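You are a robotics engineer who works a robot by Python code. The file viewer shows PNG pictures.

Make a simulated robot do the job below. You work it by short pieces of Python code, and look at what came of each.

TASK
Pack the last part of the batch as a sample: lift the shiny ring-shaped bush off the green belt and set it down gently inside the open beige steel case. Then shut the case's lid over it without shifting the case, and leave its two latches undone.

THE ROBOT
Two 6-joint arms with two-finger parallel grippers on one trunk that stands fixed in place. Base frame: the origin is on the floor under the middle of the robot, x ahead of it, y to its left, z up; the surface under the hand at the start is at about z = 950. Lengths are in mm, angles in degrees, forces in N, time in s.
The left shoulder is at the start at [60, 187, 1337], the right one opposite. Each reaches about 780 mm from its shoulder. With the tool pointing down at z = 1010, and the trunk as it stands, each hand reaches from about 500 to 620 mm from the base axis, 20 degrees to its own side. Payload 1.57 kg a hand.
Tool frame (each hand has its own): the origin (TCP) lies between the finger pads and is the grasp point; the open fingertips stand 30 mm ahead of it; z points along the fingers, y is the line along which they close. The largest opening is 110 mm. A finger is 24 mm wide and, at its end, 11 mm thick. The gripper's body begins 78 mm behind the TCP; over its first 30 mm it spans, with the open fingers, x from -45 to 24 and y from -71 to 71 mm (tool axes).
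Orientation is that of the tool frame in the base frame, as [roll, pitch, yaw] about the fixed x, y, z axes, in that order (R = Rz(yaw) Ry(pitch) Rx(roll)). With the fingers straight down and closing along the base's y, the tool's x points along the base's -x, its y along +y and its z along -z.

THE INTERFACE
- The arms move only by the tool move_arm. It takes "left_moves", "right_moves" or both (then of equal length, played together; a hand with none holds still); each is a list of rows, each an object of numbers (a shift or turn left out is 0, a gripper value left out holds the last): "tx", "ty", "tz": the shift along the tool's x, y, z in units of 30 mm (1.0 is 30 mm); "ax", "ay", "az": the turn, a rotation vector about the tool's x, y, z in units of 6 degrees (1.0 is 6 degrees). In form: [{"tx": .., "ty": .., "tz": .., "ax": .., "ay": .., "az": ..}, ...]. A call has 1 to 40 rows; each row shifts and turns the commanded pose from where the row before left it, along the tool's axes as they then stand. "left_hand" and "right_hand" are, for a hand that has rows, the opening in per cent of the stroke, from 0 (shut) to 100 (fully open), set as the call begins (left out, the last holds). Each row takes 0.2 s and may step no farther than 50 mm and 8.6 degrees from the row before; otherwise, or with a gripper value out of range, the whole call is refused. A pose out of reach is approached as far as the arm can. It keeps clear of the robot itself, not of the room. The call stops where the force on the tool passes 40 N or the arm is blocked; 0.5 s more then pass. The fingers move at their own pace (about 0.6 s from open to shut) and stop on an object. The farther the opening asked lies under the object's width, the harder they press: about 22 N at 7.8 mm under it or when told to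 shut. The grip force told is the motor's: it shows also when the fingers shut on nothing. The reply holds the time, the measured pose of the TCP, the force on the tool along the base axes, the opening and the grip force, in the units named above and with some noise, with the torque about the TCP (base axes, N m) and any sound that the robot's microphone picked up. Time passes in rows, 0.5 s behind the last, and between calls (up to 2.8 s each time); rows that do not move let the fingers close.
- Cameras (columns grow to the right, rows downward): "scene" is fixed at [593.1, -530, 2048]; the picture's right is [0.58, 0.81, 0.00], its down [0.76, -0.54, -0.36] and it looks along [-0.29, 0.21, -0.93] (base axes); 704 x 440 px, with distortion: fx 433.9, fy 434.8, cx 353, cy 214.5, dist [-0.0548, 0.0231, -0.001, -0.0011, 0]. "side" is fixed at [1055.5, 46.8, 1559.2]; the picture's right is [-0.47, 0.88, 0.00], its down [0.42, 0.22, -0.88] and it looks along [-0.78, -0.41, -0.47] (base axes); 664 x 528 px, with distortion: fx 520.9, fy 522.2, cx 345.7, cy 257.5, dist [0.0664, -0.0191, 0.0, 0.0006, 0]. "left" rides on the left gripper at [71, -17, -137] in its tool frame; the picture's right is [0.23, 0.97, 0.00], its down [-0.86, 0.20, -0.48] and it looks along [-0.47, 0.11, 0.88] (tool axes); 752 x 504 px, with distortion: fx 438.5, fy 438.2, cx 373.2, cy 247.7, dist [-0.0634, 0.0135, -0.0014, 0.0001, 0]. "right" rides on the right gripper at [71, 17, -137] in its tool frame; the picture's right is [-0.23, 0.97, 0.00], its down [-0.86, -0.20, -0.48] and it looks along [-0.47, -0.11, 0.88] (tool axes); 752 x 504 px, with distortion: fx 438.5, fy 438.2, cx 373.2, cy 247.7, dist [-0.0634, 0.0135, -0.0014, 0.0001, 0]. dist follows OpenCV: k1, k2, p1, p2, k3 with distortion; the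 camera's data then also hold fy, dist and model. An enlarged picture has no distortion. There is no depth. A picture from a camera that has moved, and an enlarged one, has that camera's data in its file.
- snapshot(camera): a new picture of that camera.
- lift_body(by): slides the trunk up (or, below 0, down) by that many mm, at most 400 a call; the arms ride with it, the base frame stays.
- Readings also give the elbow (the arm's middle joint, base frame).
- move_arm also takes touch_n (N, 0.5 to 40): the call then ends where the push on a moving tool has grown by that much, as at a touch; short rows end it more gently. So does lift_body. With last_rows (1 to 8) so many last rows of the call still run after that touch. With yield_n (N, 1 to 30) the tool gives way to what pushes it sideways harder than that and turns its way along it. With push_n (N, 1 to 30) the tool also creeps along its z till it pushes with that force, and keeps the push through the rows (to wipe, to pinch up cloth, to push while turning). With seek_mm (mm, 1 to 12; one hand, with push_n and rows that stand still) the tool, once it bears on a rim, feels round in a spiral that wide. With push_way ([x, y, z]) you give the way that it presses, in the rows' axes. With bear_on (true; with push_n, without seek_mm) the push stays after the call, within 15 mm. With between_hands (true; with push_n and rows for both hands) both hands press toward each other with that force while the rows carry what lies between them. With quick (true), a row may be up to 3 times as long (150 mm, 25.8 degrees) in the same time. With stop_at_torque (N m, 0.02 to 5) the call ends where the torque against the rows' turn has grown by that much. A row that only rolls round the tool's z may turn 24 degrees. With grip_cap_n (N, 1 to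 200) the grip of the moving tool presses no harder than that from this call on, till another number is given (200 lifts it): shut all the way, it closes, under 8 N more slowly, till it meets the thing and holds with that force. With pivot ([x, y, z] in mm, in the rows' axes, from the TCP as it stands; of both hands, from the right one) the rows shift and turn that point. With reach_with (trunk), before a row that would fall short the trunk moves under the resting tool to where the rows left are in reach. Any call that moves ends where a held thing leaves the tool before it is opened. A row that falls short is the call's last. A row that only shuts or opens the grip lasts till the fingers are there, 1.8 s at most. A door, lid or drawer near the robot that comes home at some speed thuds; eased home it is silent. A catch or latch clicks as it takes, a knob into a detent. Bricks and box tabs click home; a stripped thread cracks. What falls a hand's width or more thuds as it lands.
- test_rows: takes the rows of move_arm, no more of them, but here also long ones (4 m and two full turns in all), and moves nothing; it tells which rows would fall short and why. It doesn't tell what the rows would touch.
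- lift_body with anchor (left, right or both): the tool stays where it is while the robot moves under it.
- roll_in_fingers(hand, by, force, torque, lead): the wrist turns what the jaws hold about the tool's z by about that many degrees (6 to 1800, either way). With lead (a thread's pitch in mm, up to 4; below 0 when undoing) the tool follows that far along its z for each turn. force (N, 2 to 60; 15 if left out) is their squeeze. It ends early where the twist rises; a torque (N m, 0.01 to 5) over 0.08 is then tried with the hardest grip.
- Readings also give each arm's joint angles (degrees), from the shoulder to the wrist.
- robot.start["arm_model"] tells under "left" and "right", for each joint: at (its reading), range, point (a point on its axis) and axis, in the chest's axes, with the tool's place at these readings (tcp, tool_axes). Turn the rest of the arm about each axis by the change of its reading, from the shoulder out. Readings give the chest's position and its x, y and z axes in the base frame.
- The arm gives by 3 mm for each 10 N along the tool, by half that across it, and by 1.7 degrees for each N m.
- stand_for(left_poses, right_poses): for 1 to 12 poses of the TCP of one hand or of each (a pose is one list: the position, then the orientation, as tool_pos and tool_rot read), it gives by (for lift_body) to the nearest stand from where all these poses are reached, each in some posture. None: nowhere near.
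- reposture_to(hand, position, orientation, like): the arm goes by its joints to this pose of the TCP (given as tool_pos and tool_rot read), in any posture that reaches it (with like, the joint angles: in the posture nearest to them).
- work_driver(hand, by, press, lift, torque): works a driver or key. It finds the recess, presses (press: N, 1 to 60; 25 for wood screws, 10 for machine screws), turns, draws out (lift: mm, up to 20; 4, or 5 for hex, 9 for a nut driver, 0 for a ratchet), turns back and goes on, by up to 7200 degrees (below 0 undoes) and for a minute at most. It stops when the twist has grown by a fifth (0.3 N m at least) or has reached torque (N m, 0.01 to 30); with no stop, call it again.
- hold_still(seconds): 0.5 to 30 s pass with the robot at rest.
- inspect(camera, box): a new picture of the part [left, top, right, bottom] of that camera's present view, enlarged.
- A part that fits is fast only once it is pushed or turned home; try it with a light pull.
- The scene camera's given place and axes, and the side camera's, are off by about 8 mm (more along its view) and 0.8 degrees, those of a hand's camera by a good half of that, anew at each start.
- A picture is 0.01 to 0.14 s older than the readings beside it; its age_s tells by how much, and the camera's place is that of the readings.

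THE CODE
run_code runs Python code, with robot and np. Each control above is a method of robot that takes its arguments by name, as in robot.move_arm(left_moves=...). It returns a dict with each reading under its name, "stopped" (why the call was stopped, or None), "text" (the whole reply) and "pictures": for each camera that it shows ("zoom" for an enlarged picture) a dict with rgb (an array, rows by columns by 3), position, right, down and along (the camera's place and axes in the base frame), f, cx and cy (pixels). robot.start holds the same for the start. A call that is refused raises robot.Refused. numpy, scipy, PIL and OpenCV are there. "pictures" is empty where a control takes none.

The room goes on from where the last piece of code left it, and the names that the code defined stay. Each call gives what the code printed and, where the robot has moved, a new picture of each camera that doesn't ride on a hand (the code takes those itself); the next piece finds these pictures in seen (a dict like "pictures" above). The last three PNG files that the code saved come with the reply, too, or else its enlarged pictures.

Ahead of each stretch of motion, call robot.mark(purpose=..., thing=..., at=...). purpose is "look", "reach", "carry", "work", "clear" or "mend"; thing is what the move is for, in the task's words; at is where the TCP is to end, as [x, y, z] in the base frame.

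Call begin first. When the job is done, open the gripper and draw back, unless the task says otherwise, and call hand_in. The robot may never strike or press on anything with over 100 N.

Request:
begin()

```text
The code runs in /workdir/runs/start0.
time: 0.0
left_tool_pos: [337.9, -64.2, 1437.7]
left_tool_rot: [179.8, 0.0, 180.0]
left_wrist_force: [0.6, 0.5, -0.1]
left_moment: [0.01, 0.01, -0.01]
left_finger_gap: 109.8
left_grip_force: 0.1
left_joint angles: [-41.9, 21.7, 0.0, 54.6, 0.0, 103.6, 41.9]
left_elbow: [159.6, 96.5, 1590.9]
right_tool_pos: [171.1, -522.2, 1368.0]
right_tool_rot: [179.9, 0.0, 179.9]
right_wrist_force: [0.6, 0.7, -1.0]
right_moment: [-0.01, -0.04, 0.02]
right_finger_gap: 110.1
right_grip_force: 0.1
right_joint angles: [71.6, 13.1, 0.0, 83.2, 0.0, 83.7, -71.6]
right_elbow: [88.2, -282.9, 1606.6]
trunk travel left (down, up): [-865.0, 125.0]
chest position: [-0.3, -1.4, 1336.4]
chest axes: [[1.0, 0.0, -0.0002], [0.0, 1.0, 0.0015], [0.0002, -0.0015, 1.0]]
at 0 s; pictures: scene, side
```

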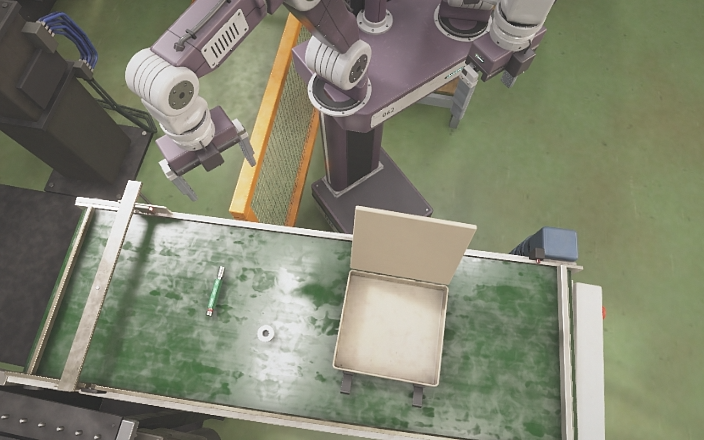

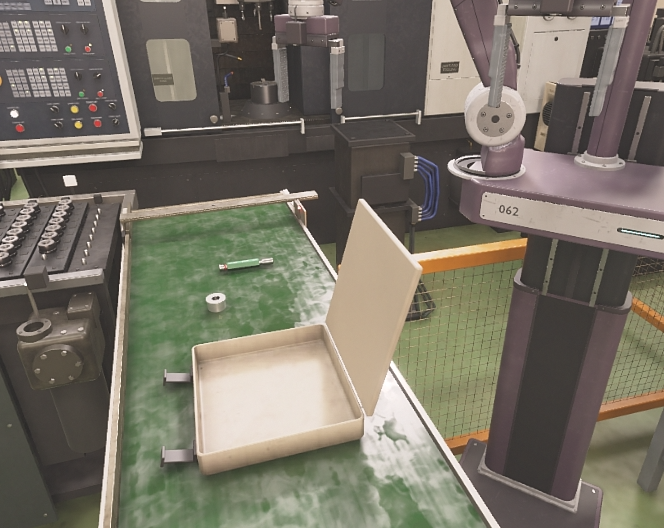

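```python
import json
print(robot.start.keys())
print(robot.start['arm_model'])
for c,p in robot.start['pictures'].items():
    print(c,{k:v for k,v in p.items() if k!='rgb'})
z1=robot.inspect(camera='scene',box=[300,185,500,425])
z2=robot.inspect(camera='side',box=[140,180,450,490])
z3=robot.inspect(camera='scene',box=[235,305,295,365])
for z in (z1,z2,z3):
    p=z['pictures']['zoom'];print(p['rgb'].shape,{k:v for k,v in p.items() if k!='rgb'})
```

```text
dict_keys(['stopped', 'text', 'time', 'left_tool_pos', 'left_tool_rot', 'left_wrist_force', 'left_moment', 'left_finger_gap', 'left_grip_force', 'left_joint angles', 'left_elbow', 'right_tool_pos', 'right_tool_rot', 'right_wrist_force', 'right_moment', 'right_finger_gap', 'right_grip_force', 'right_joint angles', 'right_elbow', 'trunk travel left (down, up)', 'chest position', 'chest axes', 'pictures', 'arm_model'])
{'left': {'at': [-41.9, 21.72, 0.0, 54.61, 0.03, 103.64, 41.94], 'range': [[-129.0, 129.0], [-18.0, 155.0], [0.0, 0.0], [2.0, 147.0], [-164.0, 164.0], [-55.0, 115.0], [-172.0, 172.0]], 'point': [[59.7, 189.3, -99.9], [59.7, 189.4, 0.1], [83.3, 168.3, 79.7], [161.4, 98.5, 253.3], [213.7, 51.6, 304.8], [337.3, -59.2, 345.4], [337.3, -59.4, 275.4]], 'axis': [[-0.0002, 0.0015, 1.0], [0.6678, 0.7443, -0.001], [0.0, 0.0, 0.0], [0.6678, 0.7443, -0.001], [-0.7232, 0.6485, -0.2374], [0.6679, 0.7443, -0.0014], [-0.0003, 0.0022, 1.0]], 'slides': [False, False, False, False, False, False, False], 'tcp': [337.4, -59.7, 102.4], 'tool_axes': [[-1.0, -0.0005, -0.0003], [-0.0005, 1.0, -0.0022], [0.0003, -0.0022, -1.0]]}, 'right': {'at': [71.58, 13.09, 0.0, 83.22, -0.01, 83.66, -71.57], 'range': [[-129.0, 129.0], [-18.0, 155.0], [0.0, 0.0], [2.0, 147.0], [-164.0, 164.0], [-55.0, 115.0], [-172.0, 172.0]], 'point': [[59.7, -185.5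, -99.4], [59.7, -185.3, 0.6], [65.8, -203.6, 84.1], [90.3, -277.2, 271.5], [116.8, -356.4, 296.0], [170.4, -517.6, 277.4], [170.5, -517.8, 207.4]], 'axis': [[0.0002, -0.0015, -1.0], [0.9487, 0.316, -0.0003], [0.0, 0.0, 0.0], [0.9487, 0.316, -0.0003], [0.3142, -0.9432, -0.1084], [0.9487, 0.3161, -0.0005], [0.0002, -0.0021, -1.0]], 'slides': [False, False, False, False, False, False, False], 'tcp': [170.5, -518.1, 34.4], 'tool_axes': [[-1.0, 0.0, -0.0002], [0.0, 1.0, -0.0021], [0.0002, -0.0021, -1.0]]}}
scene {'position': array([ 593.1, -530. , 2048. ]), 'right': array([0.5795, 0.815 , 0.    ]), 'down': array([ 0.7598, -0.5402, -0.3618]), 'along': array([-0.2949,  0.2096, -0.9323]), 'f': 433.9, 'cx': 353.0, 'cy': 214.5, 'fy': 434.8, 'dist': array([-0.0548,  0.0231, -0.001 , -0.0011,  0.    ]), 'model': 'radial', 'age_s': 0.018}
right {'position': array([ 100.1, -506.2, 1505.9]), 'right': array([2.274e-01, 9.738e-01, 2.000e-04]), 'down': array([ 0.8552, -0.1998,  0.4784]), 'along': array([ 0.4659, -0.1086, -0.8781]), 'f': 438.5, 'cx': 373.2, 'cy': 247.7, 'fy': 438.2, 'dist': array([-0.0634,  0.0135, -0.0014,  0.0001,  0.    ]), 'model': 'radial', 'age_s': 0.044}
left {'position': array([ 266.5,  -80.6, 1574.7]), 'right': array([-0.2278,  0.9737, -0.0012]), 'down': array([0.8543, 0.2006, 0.4796]), 'along': array([ 0.4672,  0.1083, -0.8775]), 'f': 438.5, 'cx': 373.2, 'cy': 247.7, 'fy': 438.2, 'dist': array([-0.0634,  0.0135, -0.0014,  0.0001,  0.    ]), 'model': 'radial', 'age_s': 0.037}
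side {'position': array([1055.5,   46.8, 1559.2]), 'right': array([-0.4702,  0.8825,  0.    ]), 'down': array([ 0.4178,  0.2226, -0.8809]), 'along': array([-0.7774, -0.4142, -0.4734]), 'f': 520.9, 'cx': 345.7, 'cy': 257.5, 'fy': 522.2, 'dist': array([ 0.0664, -0.0191,  0.    ,  0.0006,  0.    ]), 'model': 'radial', 'age_s': 0.043}
(442, 704, 3) {'position': array([ 593.1, -530. , 2048. ]), 'right': array([0.5795, 0.815 , 0.    ]), 'down': array([ 0.7598, -0.5402, -0.3618]), 'along': array([-0.2949,  0.2096, -0.9323]), 'f': 786.0, 'cx': 264.6, 'cy': 53.5, 'age_s': 0.018}
(524, 664, 3) {'position': array([1055.5,   46.8, 1559.2]), 'right': array([-0.4702,  0.8825,  0.    ]), 'down': array([ 0.4178,  0.2226, -0.8809]), 'along': array([-0.7774, -0.4142, -0.4734]), 'f': 890.7, 'cx': 417.2, 'cy': 131.8, 'age_s': 0.043}
(442, 704, 3) {'position': array([ 593.1, -530. , 2048. ]), 'right': array([0.5795, 0.815 , 0.    ]), 'down': array([ 0.7598, -0.5402, -0.3618]), 'along': array([-0.2949,  0.2096, -0.9323]), 'f': 3133.0, 'cx': 991.9, 'cy': -654.8, 'age_s': 0.018}
at 0 s; pictures: 002_zoom.png, 003_zoom.png, 004_zoom.png
```

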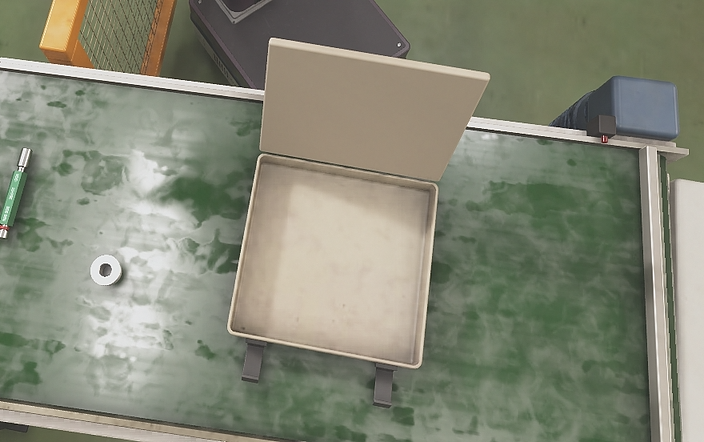

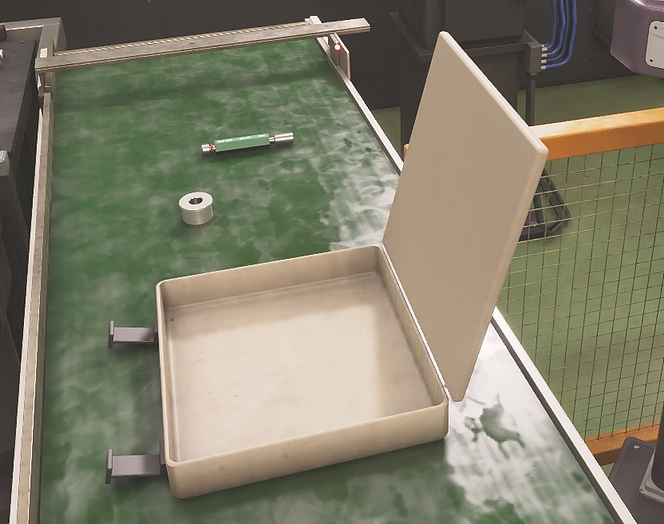

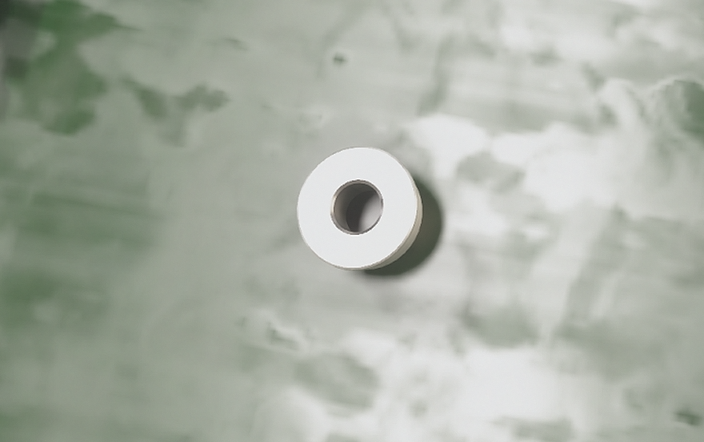

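```python
import cv2
from PIL import Image
from scipy.spatial.transform import Rotation as Rot
def ray(p,u,v):
    fy=p.get('fy',p['f'])
    if 'dist' in p and p['dist'] is not None:
        K=np.array([[p['f'],0,p['cx']],[0,fy,p['cy']],[0,0,1]])
        x,y=cv2.undistortPoints(np.array([[[u,v]]],float),K,np.array(p['dist'],float))[0,0]
    else:
        x=(u-p['cx'])/p['f'];y=(v-p['cy'])/fy
    d=np.array(p['along'])+x*np.array(p['right'])+y*np.array(p['down'])
    return np.array(p['position'],float),d/np.linalg.norm(d)
def tri(*obs):
    A=np.zeros((3,3));b=np.zeros(3);R=[ray(*o) for o in obs]
    for o,d in R:
        M=np.eye(3)-np.outer(d,d);A+=M;b+=M@o
    X=np.linalg.solve(A,b)
    return X,[round(float(np.linalg.norm(np.cross(X-o,d))),1) for o,d in R]
def onz(p,u,v,z):
    o,d=ray(p,u,v);return o+d*(z-o[2])/d[2]
def proj(p,X):
    X=np.atleast_2d(np.array(X,float))-np.array(p['position'])
    c=np.stack([X@np.array(p['right']),X@np.array(p['down']),X@np.array(p['along'])],1)
    K=np.array([[p['f'],0,p['cx']],[0,p.get('fy',p['f']),p['cy']],[0,0,1]])
    d=np.array(p['dist'],float) if 'dist' in p else np.zeros(5)
    return cv2.projectPoints(c,np.zeros(3),np.zeros(3),K,d)[0][:,0]
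np.set_printoptions(precision=1,suppress=True)
A=z1['pictures']['zoom'];B=z2['pictures']['zoom']
pts={'bush':((105,269),(196,200.5)),'FR':((228,332),(157,283)),'FL':((423,367),(169,466)),'BR':((259,153),(383,244)),'BL':((438,183),(447,402)),'lidR':((270,39),(443,32)),'lidL':((490,73),(546,151)),
'latchR':((250,379),(111,333)),'latchL':((382,404),(110,461))}
for k,(a,b) in pts.items():
    print(k,*tri((A,*a),(B,*b)))
for c in ('left','right'):
    Image.fromarray(robot.start['pictures'][c]['rgb']).save(c+'0.png')
```

```text
bush [ 372.8 -633.8  965.4] [8.0, 8.0]
FR [ 534.5 -545.   982.6] [7.5, 7.5]
FL [ 711.2 -369.2  985.2] [6.8, 6.8]
BR [ 365.  -374.6  980.8] [9.9, 9.9]
BL [ 544.2 -203.   985. ] [6.3, 6.3]
lidR [ 317.7 -324.2 1225.2] [6.6, 6.6]
lidL [ 493.7 -148.1 1224.3] [6.0, 6.0]
latchR [ 595.9 -554.4  958.7] [8.0, 8.0]
latchL [ 716.5 -435.1  960.7] [8.1, 8.1]
at 0 s; pictures: left0.png, right0.png
```

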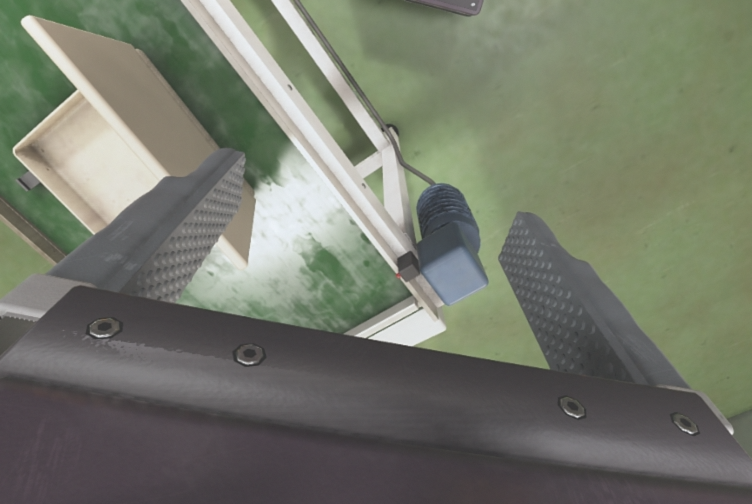

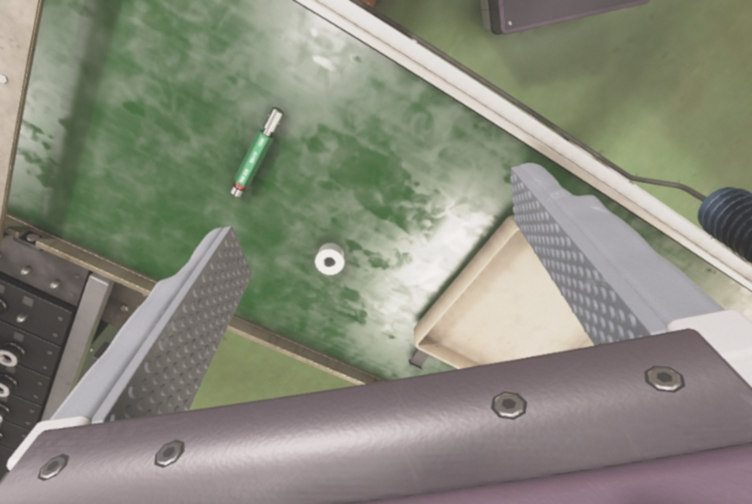

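```python
z4=robot.inspect(camera='right',box=[215,95,385,295])
z5=robot.inspect(camera='right',box=[390,200,610,380])
z6=robot.inspect(camera='left',box=[0,0,300,280])
for z in (z4,z5,z6):
    p=z['pictures']['zoom'];print(p['rgb'].shape,{k:v for k,v in p.items() if k!='rgb'})
```

```text
(503, 752, 3) {'position': array([ 100.1, -506.2, 1505.9]), 'right': array([0.2, 1. , 0. ]), 'down': array([ 0.9, -0.2,  0.5]), 'along': array([ 0.5, -0.1, -0.9]), 'f': 1088.6, 'cx': 560.5, 'cy': 384.4, 'age_s': 0.044}
(503, 752, 3) {'position': array([ 100.1, -506.2, 1505.9]), 'right': array([0.2, 1. , 0. ]), 'down': array([ 0.9, -0.2,  0.5]), 'along': array([ 0.5, -0.1, -0.9]), 'f': 1197.9, 'cx': 21.6, 'cy': 132.2, 'age_s': 0.044}
(503, 752, 3) {'position': array([ 266.5,  -80.6, 1574.7]), 'right': array([-0.2,  1. , -0. ]), 'down': array([0.9, 0.2, 0.5]), 'along': array([ 0.5,  0.1, -0.9]), 'f': 747.0, 'cx': 701.5, 'cy': 445.0, 'age_s': 0.037}
at 0 s; pictures: 005_zoom.png, 006_zoom.png, 007_zoom.png
```

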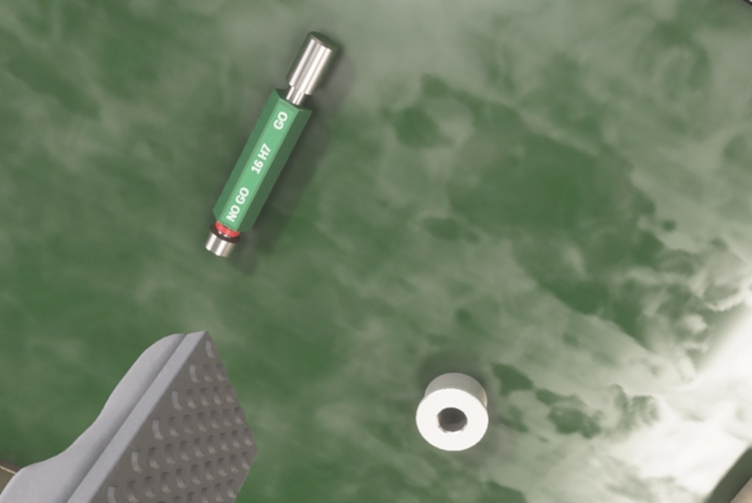

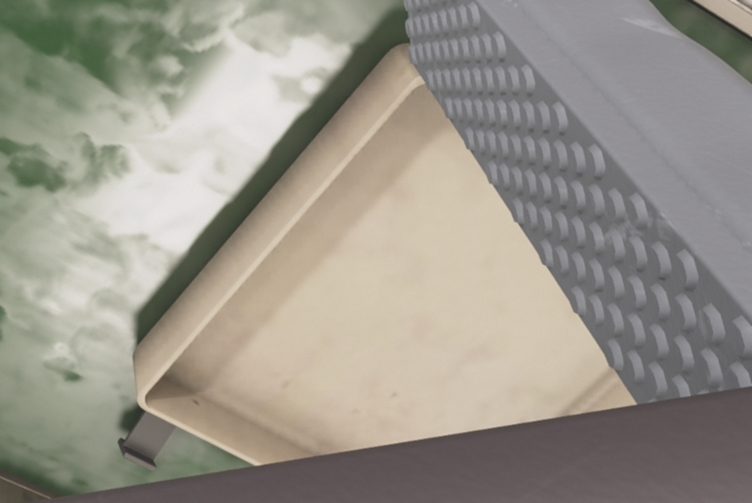

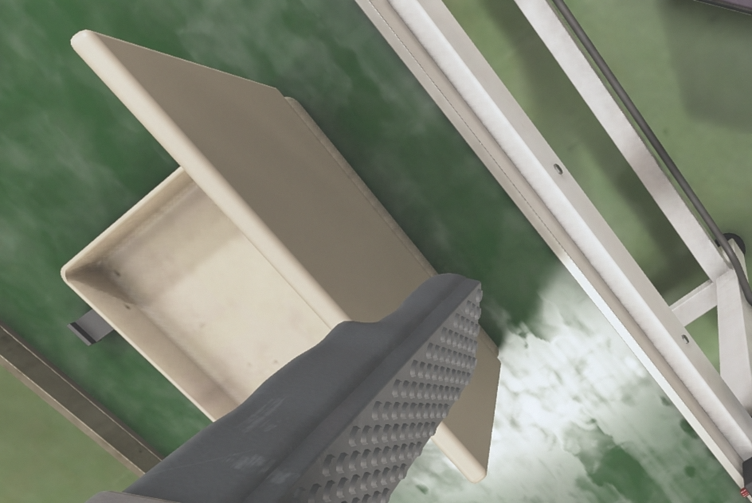

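```python
z7=robot.inspect(camera='side',box=[300,300,400,450])
z8=robot.inspect(camera='side',box=[150,330,260,480])
z9=robot.inspect(camera='side',box=[190,245,290,320])
for z in (z7,z8,z9):
    p=z['pictures']['zoom'];print(p['rgb'].shape,{k:v for k,v in p.items() if k!='rgb'})
```

```text
(524, 664, 3) {'position': array([1055.5,   46.8, 1559.2]), 'right': array([-0.5,  0.9,  0. ]), 'down': array([ 0.4,  0.2, -0.9]), 'along': array([-0.8, -0.4, -0.5]), 'f': 1841.7, 'cx': 316.7, 'cy': -149.7, 'age_s': 0.043}
(524, 664, 3) {'position': array([1055.5,   46.8, 1559.2]), 'right': array([-0.5,  0.9,  0. ]), 'down': array([ 0.4,  0.2, -0.9]), 'along': array([-0.8, -0.4, -0.5]), 'f': 1848.8, 'cx': 826.4, 'cy': -254.5, 'age_s': 0.043}
(524, 664, 3) {'position': array([1055.5,   46.8, 1559.2]), 'right': array([-0.5,  0.9,  0. ]), 'down': array([ 0.4,  0.2, -0.9]), 'along': array([-0.8, -0.4, -0.5]), 'f': 3485.5, 'cx': 1036.0, 'cy': 95.3, 'age_s': 0.043}
at 0 s; pictures: 008_zoom.png, 009_zoom.png, 010_zoom.png
```

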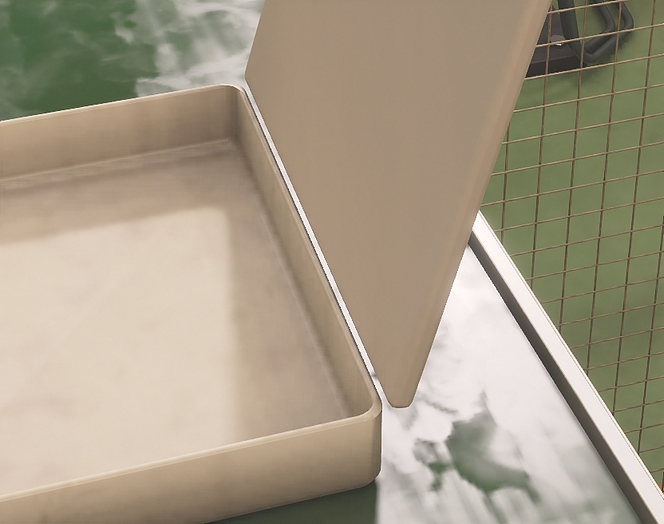

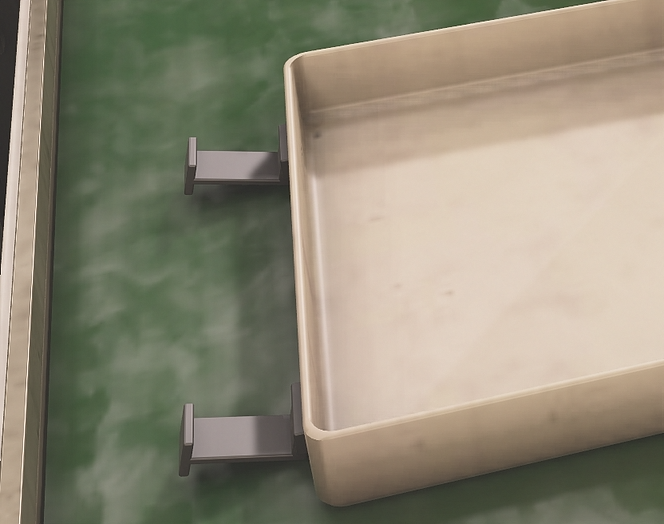

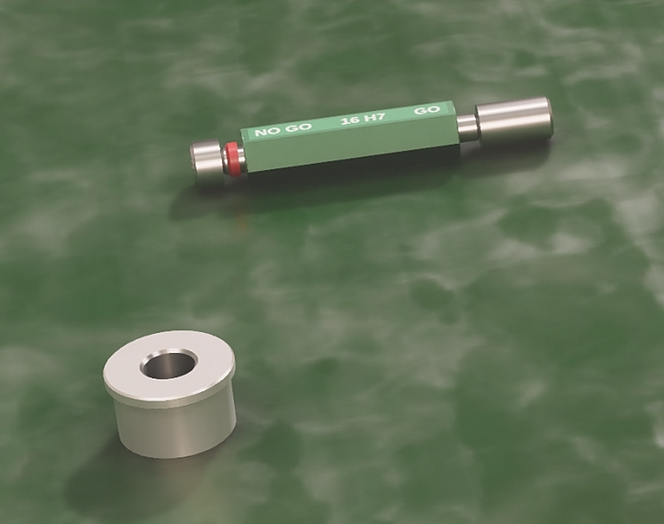

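```python
z10=robot.inspect(camera='side',box=[340,190,440,290])
z11=robot.inspect(camera='scene',box=[340,198,485,295])
z12=robot.inspect(camera='scene',box=[322,345,450,415])
for z in (z10,z11,z12):
    p=z['pictures']['zoom'];print(p['rgb'].shape,{k:v for k,v in p.items() if k!='rgb'})
```

```text
(524, 664, 3) {'position': array([1055.5,   46.8, 1559.2]), 'right': array([-0.5,  0.9,  0. ]), 'down': array([ 0.4,  0.2, -0.9]), 'along': array([-0.8, -0.4, -0.5]), 'f': 2737.0, 'cx': 99.7, 'cy': 353.4, 'age_s': 0.043}
(442, 704, 3) {'position': array([ 593.1, -530. , 2048. ]), 'right': array([0.6, 0.8, 0. ]), 'down': array([ 0.8, -0.5, -0.4]), 'along': array([-0.3,  0.2, -0.9]), 'f': 1965.7, 'cx': 79.8, 'cy': 74.6, 'age_s': 0.018}
(442, 704, 3) {'position': array([ 593.1, -530. , 2048. ]), 'right': array([0.6, 0.8, 0. ]), 'down': array([ 0.8, -0.5, -0.4]), 'along': array([-0.3,  0.2, -0.9]), 'f': 2351.8, 'cx': 169.6, 'cy': -684.7, 'age_s': 0.018}
at 0 s; pictures: 011_zoom.png, 012_zoom.png, 013_zoom.png
```

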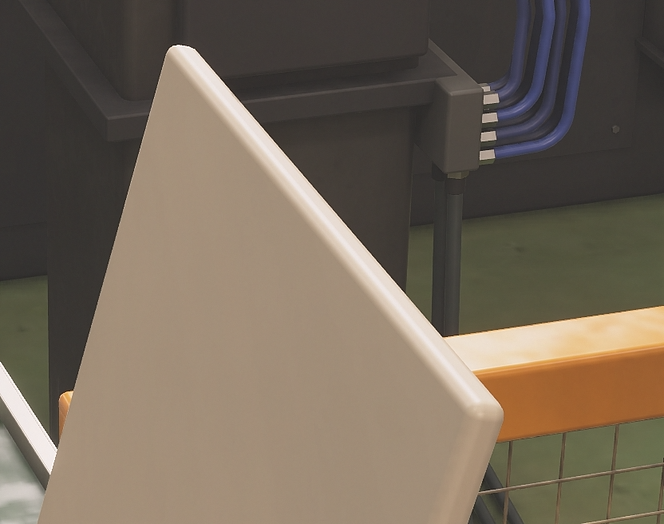

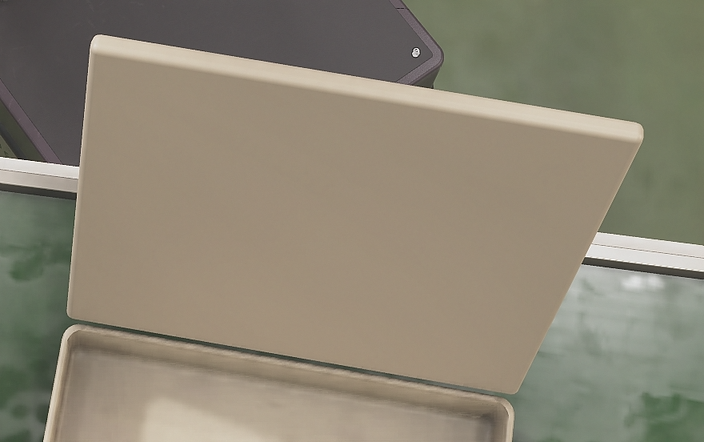

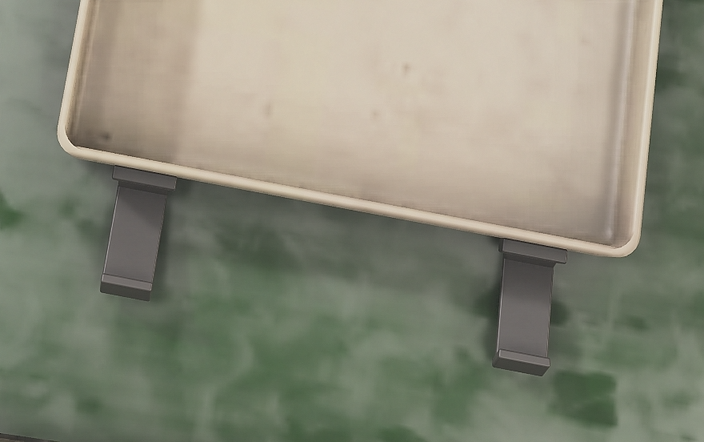

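```python
from scipy.optimize import least_squares
Z=lambda z:z['pictures']['zoom']
camof={}
pics={1:(z1,'scene'),2:(z2,'side'),3:(z3,'scene'),4:(z4,'right'),5:(z5,'right'),6:(z6,'left'),7:(z7,'side'),8:(z8,'side'),9:(z9,'side'),10:(z10,'side'),11:(z11,'scene'),12:(z12,'scene')}
pics={k:(Z(v[0]),v[1]) for k,v in pics.items()}
obs={'bush':[(3,357.5,207.5),(9,169,364),(4,451.5,419)],
'spot':[(12,105,136),(8,318,134),(5,195,402),(6,117,274)],
'spot2':[(12,406,68),(8,450,293),(6,192,353)],
'spot3':[(12,268,108),(8,377,217),(5,286,393)],
'FR':[(12,65,146),(8,291,60),(5,143,404),(6,66,273)],
'FL':[(12,630,250),(8,312,434)],
'BR':[(11,68,330),(7,238,87)],
'BL':[(11,510,403),(7,375,411)],
'lidR':[(11,95,42),(10,178,49),(6,81,37)],
'lidL':[(11,640,131),(10,488,411),(6,479,478)],
'red':[(9,232,158),(4,227,231),(1,4,228)],
'H':[(9,365,119),(4,262,159)],
}
cams=['scene','side','right','left']
def corr(p,c6):
    q=dict(p);M=np.stack([p['right'],p['down'],p['along']],1)
    q['position']=np.array(p['position'])+M@c6[:3]
    M2=M@Rot.from_rotvec(np.radians(c6[3:])).as_matrix()
    q['right'],q['down'],q['along']=M2.T
    return q
def BA(obs,extra=None):
    names=list(obs)
    X0=np.array([tri(*[(pics[i][0],u,v) for i,u,v in obs[n]])[0] for n in names])
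    def res(x):
        C=x[:24].reshape(4,6);X=x[24:].reshape(-1,3);r=[]
        for j,c in enumerate(cams):
            s=1 if j<2 else .55
            r+=list(C[j]/(s*np.array([5,5,9,.5,.5,.5])))
        for n,Xn in zip(names,X):
            for i,u,v in obs[n]:
                p,c=pics[i];q=corr(p,C[cams.index(c)])
                r+=list((proj(q,Xn)[0]-[u,v])/(max(1.0,p['f']/900)))
        D=dict(zip(names,X))
        zs=np.array([D[k][2] for k in ('FR','FL','BR','BL')]);r+=list((zs-zs.mean())/1)
        r.append((D['lidR'][2]-D['lidL'][2])/1)
        if extra: r+=extra(D)
        return np.array(r)
    s=least_squares(res,np.r_[np.zeros(24),X0.ravel()])
    C=s.x[:24].reshape(4,6);X=s.x[24:].reshape(-1,3)
    cov=np.linalg.inv(s.jac.T@s.jac);sd=np.sqrt(np.diag(cov))[24:].reshape(-1,3)
    print('cost',s.cost,'max',np.abs(s.fun).max());print(np.round(C,2))
    for n,x,e in zip(names,X,sd):print(n,x,e)
    return dict(zip(cams,C)),dict(zip(names,X))
np.set_printoptions(precision=2,suppress=True)
CC,PP=BA(obs)
```

```text
cost 1373.9129120697855 max 28.65772487248239
[[ 1.19 -3.64 -1.6  -0.16  0.21  0.78]
 [-6.21 -4.46  7.2  -0.32 -0.47  1.86]
 [-0.24 -3.08 14.1   0.71 -0.33 -0.42]
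 [ 1.1   3.39 -8.34  0.14  0.51 -0.32]]
bush [ 377.81 -636.29  976.08] [3.09 3.61 5.57]
spot [ 553.36 -518.2   968.23] [3.55 3.1  5.19]
spot2 [ 598.72 -426.73  973.56] [3.64 2.81 5.12]
spot3 [ 576.97 -466.97  957.67] [3.64 2.99 5.23]
FR [ 542.45 -541.57  988.73] [3.5  3.15 5.  ]
FL [ 711.61 -382.55  994.05] [4.07 2.82 4.92]
BR [ 379.25 -381.27  990.88] [3.19 2.76 5.04]
BL [ 554.17 -214.56  992.  ] [3.44 2.63 4.96]
lidR [ 325.19 -328.64 1228.5 ] [2.49 2.33 3.6 ]
lidL [ 503.29 -151.21 1226.72] [2.81 2.26 3.49]
red [ 250.16 -719.53  967.08] [3.03 4.38 6.28]
H [ 217.38 -686.89  973.32] [3.04 4.14 6.32]
at 0 s; pictures: none, as the robot has not moved
```

```python
def resid(obs,CC,PP):
    for n in obs:
        for i,u,v in obs[n]:
            p,c=pics[i];q=corr(p,CC[c]);e=proj(q,PP[n])[0]-[u,v]
            print(n,i,c,e, np.round(e/p['f']*1000,1))
resid(obs,CC,PP)
```

```text
bush 3 scene [-4.22 -4.69] [-1.3 -1.5]
bush 9 side [8.06 7.84] [2.3 2.2]
bush 4 right [-0.9  2. ] [-0.8  1.8]
spot 12 scene [33.73 -4.74] [14.3 -2. ]
spot 8 side [9.65 7.14] [5.2 3.9]
spot 5 right [ -4.17 -10.2 ] [-3.5 -8.5]
spot 6 left [-10.86   5.27] [-14.5   7. ]
spot2 12 scene [-36.32  20.47] [-15.4   8.7]
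spot2 8 side [-33.99 -41.13] [-18.4 -22.2]
spot2 6 left [28.66  2.28] [38.4  3. ]
spot3 12 scene [-3.47 -2.78] [-1.5 -1.2]
spot3 8 side [5.   3.34] [2.7 1.8]
spot3 5 right [-1.67  2.98] [-1.4  2.5]
FR 12 scene [13.65 -4.02] [ 5.8 -1.7]
FR 8 side [ 8.06 21.8 ] [ 4.4 11.8]
FR 5 right [6.22 4.71] [5.2 3.9]
FR 6 left [-10.63  -6.33] [-14.2  -8.5]
FL 12 scene [-6.59 -0.46] [-2.8 -0.2]
FL 8 side [1.28 4.84] [0.7 2.6]
BR 11 scene [ 1.18 -0.4 ] [ 0.6 -0.2]
BR 7 side [-0.77 -1.29] [-0.4 -0.7]
BL 11 scene [-2.02  3.09] [-1.   1.6]
BL 7 side [2.35 0.38] [1.3 0.2]
lidR 11 scene [-5.64 -0.09] [-2.9 -0. ]
lidR 10 side [-8.45 -4.53] [-3.1 -1.7]
lidR 6 left [1.89 0.07] [2.5 0.1]
lidL 11 scene [ 8.03 -6.84] [ 4.1 -3.5]
lidL 10 side [13.87  7.97] [5.1 2.9]
lidL 6 left [-6.13 -0.4 ] [-8.2 -0.5]
red 9 side [ 0.93 -1.09] [ 0.3 -0.3]
red 4 right [ 0.17 -0.13] [ 0.2 -0.1]
red 1 scene [-0.14  0.58] [-0.2  0.7]
H 9 side [-1.87 -0.6 ] [-0.5 -0.2]
H 4 right [ 0.19 -0.19] [ 0.2 -0.2]
at 0 s; pictures: none, as the robot has not moved
```

```python
obs['spot2']=obs['spot2'][:2]
CC,PP=BA(obs);resid(obs,CC,PP)
```

```text
cost 149.44375787570903 max 7.526255491154431
[[ 3.21 -1.34 -6.54  0.38  0.03 -0.17]
 [-3.22 -6.68  0.34  0.15 -0.48  0.  ]
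 [-0.   -2.69 10.92  0.67 -0.15 -0.46]
 [ 0.1   1.5  -3.86 -0.32 -0.54  0.11]]
bush [ 377.22 -633.09  979.3 ] [3.09 3.59 5.55]
spot [ 549.29 -516.81  977.23] [3.52 3.08 5.12]
spot2 [ 597.47 -398.67  962.57] [3.71 2.86 5.28]
spot3 [ 574.62 -461.4   961.12] [3.62 2.97 5.2 ]
FR [ 538.63 -540.65  996.85] [3.47 3.13 4.95]
FL [ 708.84 -371.39  998.71] [4.05 2.8  4.88]
BR [ 374.4  -376.83  997.91] [3.18 2.74 5.  ]
BL [ 546.64 -207.01  998.75] [3.42 2.63 4.91]
lidR [ 323.94 -326.43 1238.45] [2.48 2.32 3.56]
lidL [ 497.49 -153.33 1237.89] [2.78 2.24 3.46]
red [ 250.08 -717.27  970.24] [3.03 4.35 6.25]
H [ 216.77 -684.16  978.48] [3.03 4.11 6.28]
bush 3 scene [-7.68 -3.36] [-2.5 -1.1]
bush 9 side [3.56 6.28] [1.  1.8]
bush 4 right [0.44 1.33] [0.4 1.2]
spot 12 scene [19.67 -0.63] [ 8.4 -0.3]
spot 8 side [ -0.18 -10.58] [-0.1 -5.7]
spot 5 right [-6.39 -8.15] [-5.3 -6.8]
spot 6 left [-0.34  5.79] [-0.5  7.8]
spot2 12 scene [ 0.01 -0.06] [ 0. -0.]
spot2 8 side [-0.04  0.01] [-0.  0.]
spot3 12 scene [-6.85  1.85] [-2.9  0.8]
spot3 8 side [-1.79  0.63] [-1.   0.3]
spot3 5 right [ 2.76 -0.41] [ 2.3 -0.3]
FR 12 scene [-1.55 -0.04] [-0.7 -0. ]
FR 8 side [-0.44  4.93] [-0.2  2.7]
FR 5 right [2.72 6.41] [2.3 5.3]
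FR 6 left [-0.19 -5.5 ] [-0.3 -7.4]
FL 12 scene [-1.68  0.6 ] [-0.7  0.3]
FL 8 side [0.69 1.11] [0.4 0.6]
BR 11 scene [ 0.69 -1.77] [ 0.4 -0.9]
BR 7 side [-1.57  0.11] [-0.9  0.1]
BL 11 scene [-2.04  1.84] [-1.   0.9]
BL 7 side [1.61 0.93] [0.9 0.5]
lidR 11 scene [-1.2   0.64] [-0.6  0.3]
lidR 10 side [0.23 0.22] [0.1 0.1]
lidR 6 left [0.2  0.01] [0.3 0. ]
lidL 11 scene [ 0.44 -0.27] [ 0.2 -0.1]
lidL 10 side [-0.7 -1.2] [-0.3 -0.4]
lidL 6 left [0.09 0.06] [0.1 0.1]
red 9 side [0.06 0.25] [0.  0.1]
red 4 right [0.23 0.04] [0.2 0. ]
red 1 scene [-0.47 -0.02] [-0.6 -0. ]
H 9 side [-0.52 -0.19] [-0.1 -0.1]
H 4 right [ 0.05 -0.05] [ 0. -0.]
at 0 s; pictures: none, as the robot has not moved
```

```python
obs.pop('spot')
CC,PP=BA(obs);resid(obs,CC,PP)
cp=lambda i:corr(pics[i][0],CC[pics[i][1]])
b=PP['bush']
print('bush dia top',np.linalg.norm(onz(cp(3),297.5,207.5,b[2])-onz(cp(3),418,207.5,b[2])))
d=np.linalg.norm(b-cp(9)['position']);dep=(b-cp(9)['position'])@cp(9)['along']
print('side dia',132*dep/3485,119*dep/3485)
for h in (20,22,24,26,28,30):
    t=np.linspace(0,2*np.pi,200);c=np.stack([b[0]+18*np.cos(t),b[1]+18*np.sin(t),0*t+b[2]-h],1)
    uv=proj(cp(9),c);print(h,uv[:,1].max(),uv[:,0].min(),uv[:,0].max())
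```

```text
cost 14.68462773725245 max 1.7219492751912238
[[-0.17 -1.55 -4.43  0.2   0.26 -0.32]
 [-3.23 -4.12 -1.87  0.01 -0.53 -0.16]
 [ 0.78 -2.7   5.43  0.47  0.09 -0.34]
 [-0.52  1.77 -0.65 -0.05 -0.39  0.09]]
bush [ 381.54 -632.2   975.88] [3.11 3.6  5.59]
spot2 [ 600.22 -398.18  957.25] [3.74 2.88 5.34]
spot3 [ 580.03 -458.34  960.72] [3.66 2.98 5.22]
FR [ 541.88 -539.1   994.41] [3.49 3.15 4.98]
FL [ 712.07 -370.45  994.52] [4.08 2.82 4.92]
BR [ 376.96 -376.53  993.81] [3.2  2.75 5.04]
BL [ 549.1  -205.94  994.75] [3.44 2.65 4.95]
lidR [ 324.71 -327.05 1234.05] [2.49 2.33 3.6 ]
lidL [ 498.12 -152.96 1233.6 ] [2.8  2.25 3.5 ]
red [ 252.95 -718.02  964.5 ] [3.05 4.37 6.33]
H [ 219.17 -684.62  972.32] [3.05 4.13 6.36]
bush 3 scene [-2.39 -1.96] [-0.8 -0.6]
bush 9 side [2.6  3.28] [0.7 0.9]
bush 4 right [-0.17  0.78] [-0.2  0.7]
spot2 12 scene [ 0.04 -0.36] [ 0.  -0.2]
spot2 8 side [-0.22  0.05] [-0.1  0. ]
spot3 12 scene [2.41 2.31] [1. 1.]
spot3 8 side [-2.25 -2.21] [-1.2 -1.2]
spot3 5 right [ 0.8  -1.75] [ 0.7 -1.5]
FR 12 scene [ 2.45 -1.53] [ 1.  -0.7]
FR 8 side [0.63 1.34] [0.3 0.7]
FR 5 right [-0.76  0.43] [-0.6  0.4]
FR 6 left [-0.4  -0.22] [-0.5 -0.3]
FL 12 scene [-0.4   0.47] [-0.2  0.2]
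FL 8 side [0.34 0.21] [0.2 0.1]
BR 11 scene [ 1.57 -1.9 ] [ 0.8 -1. ]
BR 7 side [-1.99 -0.97] [-1.1 -0.5]
BL 11 scene [-1.22  1.51] [-0.6  0.8]
BL 7 side [1.21 0.38] [0.7 0.2]
lidR 11 scene [-1.5   0.71] [-0.8  0.4]
lidR 10 side [ 0.66 -0.13] [ 0.2 -0. ]
lidR 6 left [0.2  0.07] [0.3 0.1]
lidL 11 scene [-0.14 -0.42] [-0.1 -0.2]
lidL 10 side [-0.04 -0.54] [-0.  -0.2]
lidL 6 left [-0.03  0.18] [-0.   0.2]
red 9 side [-0.23 -0.47] [-0.1 -0.1]
red 4 right [ 0.3  -0.09] [ 0.3 -0.1]
red 1 scene [-0.41  0.19] [-0.5  0.2]
H 9 side [0.54 0.19] [0.2 0.1]
H 4 right [-0.05  0.06] [-0.1  0.1]
bush dia top 40.05566290887775
side dia 41.12305256078004 37.07305496009715
20 453.3005094594983 120.41563722208082 237.62305718840446
22 458.6719915767926 121.22143478281657 238.32309433158798
24 464.034069977027 122.02583768002728 239.02192715153853
26 469.3867693328769 122.82884953137966 239.71955875340836
28 474.73011423078077 123.63047394203886 240.41599223168396
30 480.0641291713174 124.43071450472269 241.1112306702321
at 0 s; pictures: none, as the robot has not moved
```

```python
obs['lbR']=[(11,68,316),(7,246,78)];obs['lbL']=[(11,515,392),(7,390,404)]
CC,PP=BA(obs,extra=lambda D:[(D['bush'][2]-21-950)/4])
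Zv=np.array([0,0,1.])
unit=lambda v:np.array(v,float)/np.linalg.norm(v)
def RofRPY(r):return Rot.from_euler('xyz',r,degrees=True).as_matrix()
def RPY(R):return Rot.from_matrix(R).as_euler('xyz',degrees=True)
def Rtool(yaw,tilt):
    r=np.array([np.cos(np.radians(yaw)),np.sin(np.radians(yaw)),0]);t=np.radians(tilt)
    z=r*np.sin(t)-Zv*np.cos(t);y=np.cross(Zv,r);return np.stack([np.cross(y,z),y,z],1)
def rows_of(start,poses):
    p,R=start;out=[]
    for q,S in poses:
        t=R.T@(q-p)/30;a=np.degrees(Rot.from_matrix(R.T@S).as_rotvec())/6
        out.append(dict(tx=float(t[0]),ty=float(t[1]),tz=float(t[2]),ax=float(a[0]),ay=float(a[1]),az=float(a[2])));p,R=q,S
    return out
def rowmax(rows):
    return max(30*np.linalg.norm([r['tx'],r['ty'],r['tz']]) for r in rows),max(6*np.linalg.norm([r['ax'],r['ay'],r['az']]) for r in rows)
def slerp(R0,R1,s):return R0@Rot.from_rotvec(s*Rot.from_matrix(R0.T@R1).as_rotvec()).as_matrix()
def bez(P,s):
    P=[np.array(p,float) for p in P]
    while len(P)>1:P=[a*(1-s)+b*s for a,b in zip(P[:-1],P[1:])]
    return P[0]
ease=lambda t:t*t*(3-2*t)
def path(start,ctrl,R1,n,rs=lambda s:s):
    return [(bez([start[0]]+list(ctrl),ease(k/n)),slerp(start[1],R1,rs(ease(k/n)))) for k in range(1,n+1)]
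AM=robot.start['arm_model']['right'];chest=np.array(robot.start['chest position']);CA=np.array(robot.start['chest axes']).T
def FK(q,chest=chest):
    R=np.eye(3);t=np.zeros(3);pts=[]
    for j in range(7):
        a=np.array(AM['axis'][j]);p=np.array(AM['point'][j]);pts.append(R@p+t)
        if np.linalg.norm(a)<.5:continue
        Rj=Rot.from_rotvec(unit(a)*np.radians(q[j]-AM['at'][j])).as_matrix()
        t=t+R@(p-Rj@p);R=R@Rj
    return chest+CA@(R@np.array(AM['tcp'])+t),CA@R@np.array(AM['tool_axes']).T,[chest+CA@p for p in pts]
def IK(p,R,q0,chest=chest):
    idx=[0,1,3,4,5,6];rg=np.array(AM['range'])[idx]
    def f(x):
        q=np.zeros(7);q[idx]=x;a,B,_=FK(q,chest)
        return np.r_[a-p,200*Rot.from_matrix(R.T@B).as_rotvec()]
    s=least_squares(f,np.clip(np.array(q0)[idx],rg[:,0]+.01,rg[:,1]-.01),bounds=(rg[:,0],rg[:,1]))
    q=np.zeros(7);q[idx]=s.x;return q,np.linalg.norm(s.fun)
meas=lambda r:(np.array(r['right_tool_pos'],float),RofRPY(r['right_tool_rot']))
cur=meas(robot.start)
Rg=Rtool(-54,12);b=PP['bush']
pg=b-np.array([0,0,2])-Rg[:,2]*17
pre=pg-Rg[:,2]*60
P=path(cur,[pre-Rg[:,2]*130,pre],Rg,16);rows=rows_of(cur,P);print(pg,pre,rowmax(rows))
print(robot.test_rows(right_moves=rows+rows_of(P[-1],[(pg,Rg)]))['text'])
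print(IK(pg,Rg,robot.start['right_joint angles']))
```

```text
cost 15.070840553386706 max 1.8718605209471728
[[ 0.13 -1.4  -4.88  0.14  0.24 -0.33]
 [-3.39 -3.27 -3.84 -0.07 -0.55 -0.19]
 [ 0.46 -3.09  5.85  0.51  0.05 -0.32]
 [-0.4   1.62  0.25 -0.05 -0.36  0.09]]
bush [ 382.18 -633.38  972.55] [2.99 3.25 3.25]
spot2 [ 601.41 -398.53  954.28] [3.35 2.85 3.56]
spot3 [ 581.22 -458.86  957.75] [3.28 2.92 3.34]
FR [ 542.97 -539.89  991.56] [3.16 2.98 3.13]
FL [ 713.56 -370.71  991.74] [3.52 2.81 3.19]
BR [ 377.51 -376.87  990.99] [3.11 2.73 3.23]
BL [ 549.95 -205.72  991.97] [3.22 2.63 3.21]
lidR [ 325.12 -327.27 1232.25] [2.44 2.32 2.55]
lidL [ 498.81 -152.7  1231.9 ] [2.63 2.21 2.53]
red [ 253.05 -719.68  960.9 ] [3.05 3.78 4.  ]
H [ 219.12 -686.12  968.72] [3.05 3.63 4.08]
lbR [ 371.9  -374.01  993.58] [3.09 2.74 3.57]
lbL [ 547.22 -200.4   996.48] [3.23 2.65 3.42]
[ 380.11 -630.52  987.18] [ 372.77 -620.43 1045.87] (np.float64(39.46969973701307), np.float64(5.141724858866054))
every row is in reach
(array([54.17, 77.56,  0.  , 53.74,  0.05, 36.71, -0.2 ]), np.float64(1.8665362608778316e-13))
at 0 s; pictures: scene, side
```

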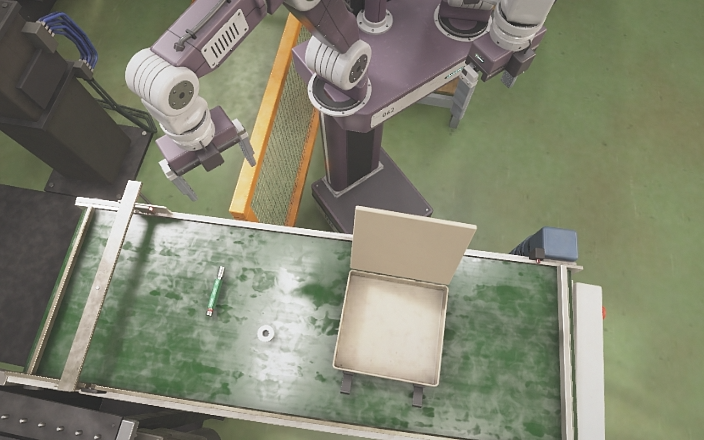

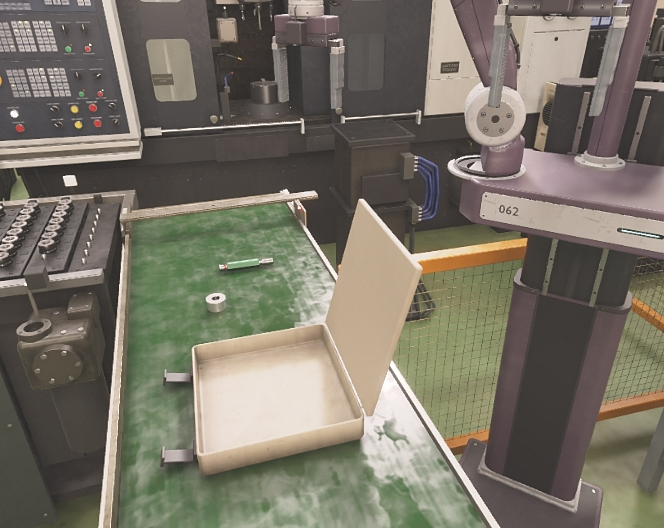

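```python
robot.mark(purpose='reach',thing='shiny ring-shaped bush',at=[float(x) for x in pg])
r=robot.move_arm(right_moves=rows,right_hand=62);cmd=P[-1];print(r['text'])
s1=robot.snapshot(camera='right');p1=s1['pictures']['right'];Image.fromarray(p1['rgb']).save('r1.png')
uv=proj(corr(p1,CC['right']),b)[0];print(uv)
z13=robot.inspect(camera='right',box=[int(uv[0]-90),int(uv[1]-70),int(uv[0]+90),int(uv[1]+70)])
Image.fromarray(Z(z13)['rgb']).save('r1z.png')
```

```text
time: 4.3
left_tool_pos: [339.0, -64.1, 1438.0]
left_tool_rot: [179.8, -0.1, 180.0]
left_wrist_force: [0.6, 0.6, -0.2]
left_moment: [0.02, 0.02, 0.0]
left_finger_gap: 109.8
left_grip_force: 0.0
left_joint angles: [-41.8, 21.7, 0.0, 54.6, 0.0, 103.7, 41.9]
left_elbow: [159.6, 96.5, 1590.9]
right_tool_pos: [372.8, -618.3, 1049.5]
right_tool_rot: [180.0, 12.1, 126.2]
right_wrist_force: [0.0, 0.1, 0.0]
right_moment: [0.01, -0.02, 0.01]
right_finger_gap: 68.3
right_grip_force: 0.1
right_joint angles: [54.1, 63.9, 0.0, 68.3, 0.0, 35.6, -0.3]
right_elbow: [220.7, -409.7, 1434.0]
right joints allow a turn about the tool's z of: [170.0, -170.0]
trunk travel left (down, up): [-865.0, 125.0]
chest position: [1.2, -1.8, 1335.2]
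chest axes: [[1.0, 0.0, -0.0009], [0.0, 1.0, 0.0019], [0.0009, -0.0019, 1.0]]
[373.37 182.2 ]
at 4 s; pictures: scene, side, r1.png, r1z.png
```

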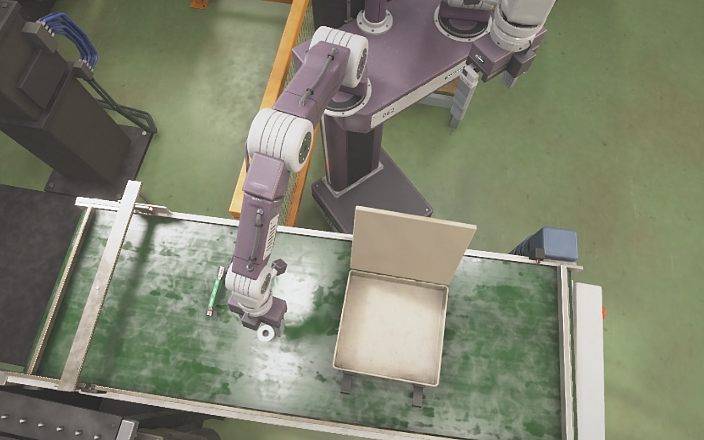

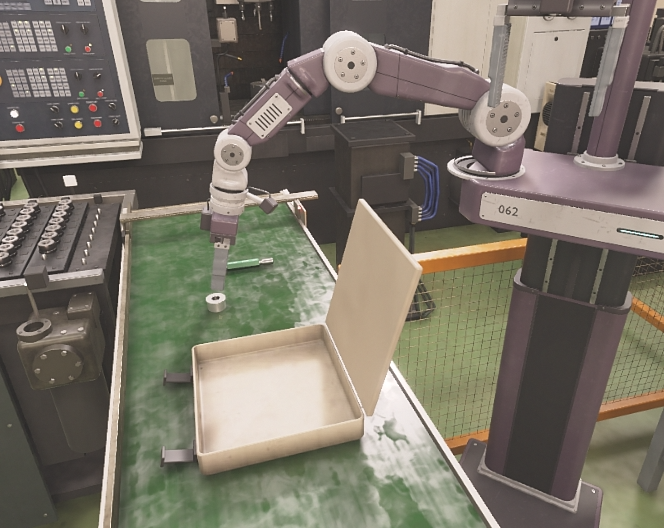

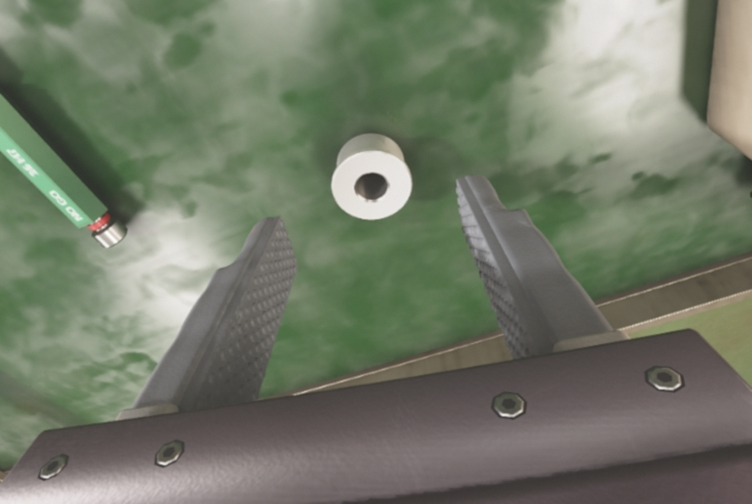

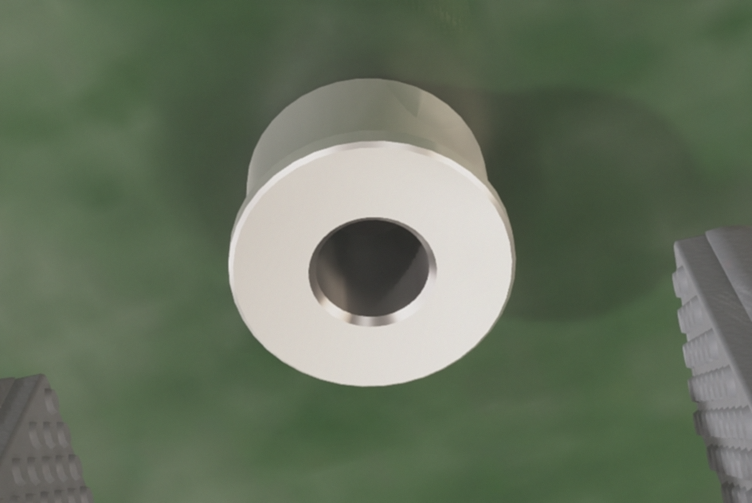

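```python
pics[13]=(Z(z13),'right');pics[14]=(p1,'right')
obs['bush'].append((13,372.5,271));obs['red'].append((14,100,224))
CC,PP=BA(obs,extra=lambda D:[(D['bush'][2]-21-950)/5])
b=PP['bush'];q=cp(13)
dep=(b-q['position'])@q['along'];print('dia',287*dep/q['f'],'bore',113*dep/q['f'],dep)
cur=meas(z13) if 'right_tool_pos' in z13 else meas(r);print(cur[0])
z15=robot.inspect(camera='side',box=[180,190,290,325]);pics[15]=(Z(z15),'side')
def draw(p,pts,name,col=(255,0,0),sc=1,lines=None):
    im=cv2.resize(p['rgb'].copy(),None,fx=sc,fy=sc,interpolation=cv2.INTER_CUBIC)
    for u,v in proj(p,pts):cv2.circle(im,(int(round((u+.5)*sc-.5)),int(round((v+.5)*sc-.5))),2,col,-1)
    for L in (lines or []):
        uv=((proj(p,L)+.5)*sc-.5)
        cv2.polylines(im,[np.round(uv*16).astype(np.int32)],False,(0,0,255),1,cv2.LINE_AA,4)
    Image.fromarray(im).save(name)
tips=[cur[0]+cur[1]@np.array([x,s*y,30]) for x in(-12,12) for s in(-1,1) for y in (34.15,45.15)]
draw(cp(15),tips+[b],'a.png',sc=2);draw(cp(14),tips+[b],'b.png',sc=2)
```

```text
cost 15.564135277788496 max 1.6154866083427761
[[-0.22 -1.65 -5.9   0.16  0.18 -0.29]
 [-3.75 -3.97 -2.98 -0.02 -0.55 -0.16]
 [-0.1  -4.23  4.57  0.44 -0.03 -0.35]
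 [-0.71  1.37 -0.83 -0.02 -0.41  0.11]]
bush [ 380.96 -634.63  973.89] [1.38 1.61 2.88]
spot2 [ 600.27 -399.71  955.15] [2.03 2.   3.38]
spot3 [ 580.03 -460.04  958.63] [1.79 1.94 3.2 ]
FR [ 541.79 -541.02  992.48] [1.67 1.81 2.98]
FL [ 712.45 -371.88  992.58] [2.22 2.08 3.05]
BR [ 376.36 -377.94  991.87] [1.97 1.83 3.03]
BL [ 548.95 -206.83  992.8 ] [2.21 2.09 3.04]
lidR [ 324.17 -328.08 1233.08] [1.62 1.68 2.46]
lidL [ 498.01 -153.57 1232.67] [1.89 1.87 2.49]
red [ 251.66 -720.7   962.  ] [1.6  1.55 2.84]
H [ 217.81 -687.17  969.92] [1.62 1.7  3.34]
lbR [ 370.77 -375.07  994.5 ] [2.04 1.84 3.28]
lbL [ 546.18 -201.52  997.22] [2.25 2.12 3.26]
dia 40.323841501179366 bore 15.876634458652504 219.82816171688233
[ 372.8 -618.3 1049.5]
at 4 s; pictures: a.png, b.png
```

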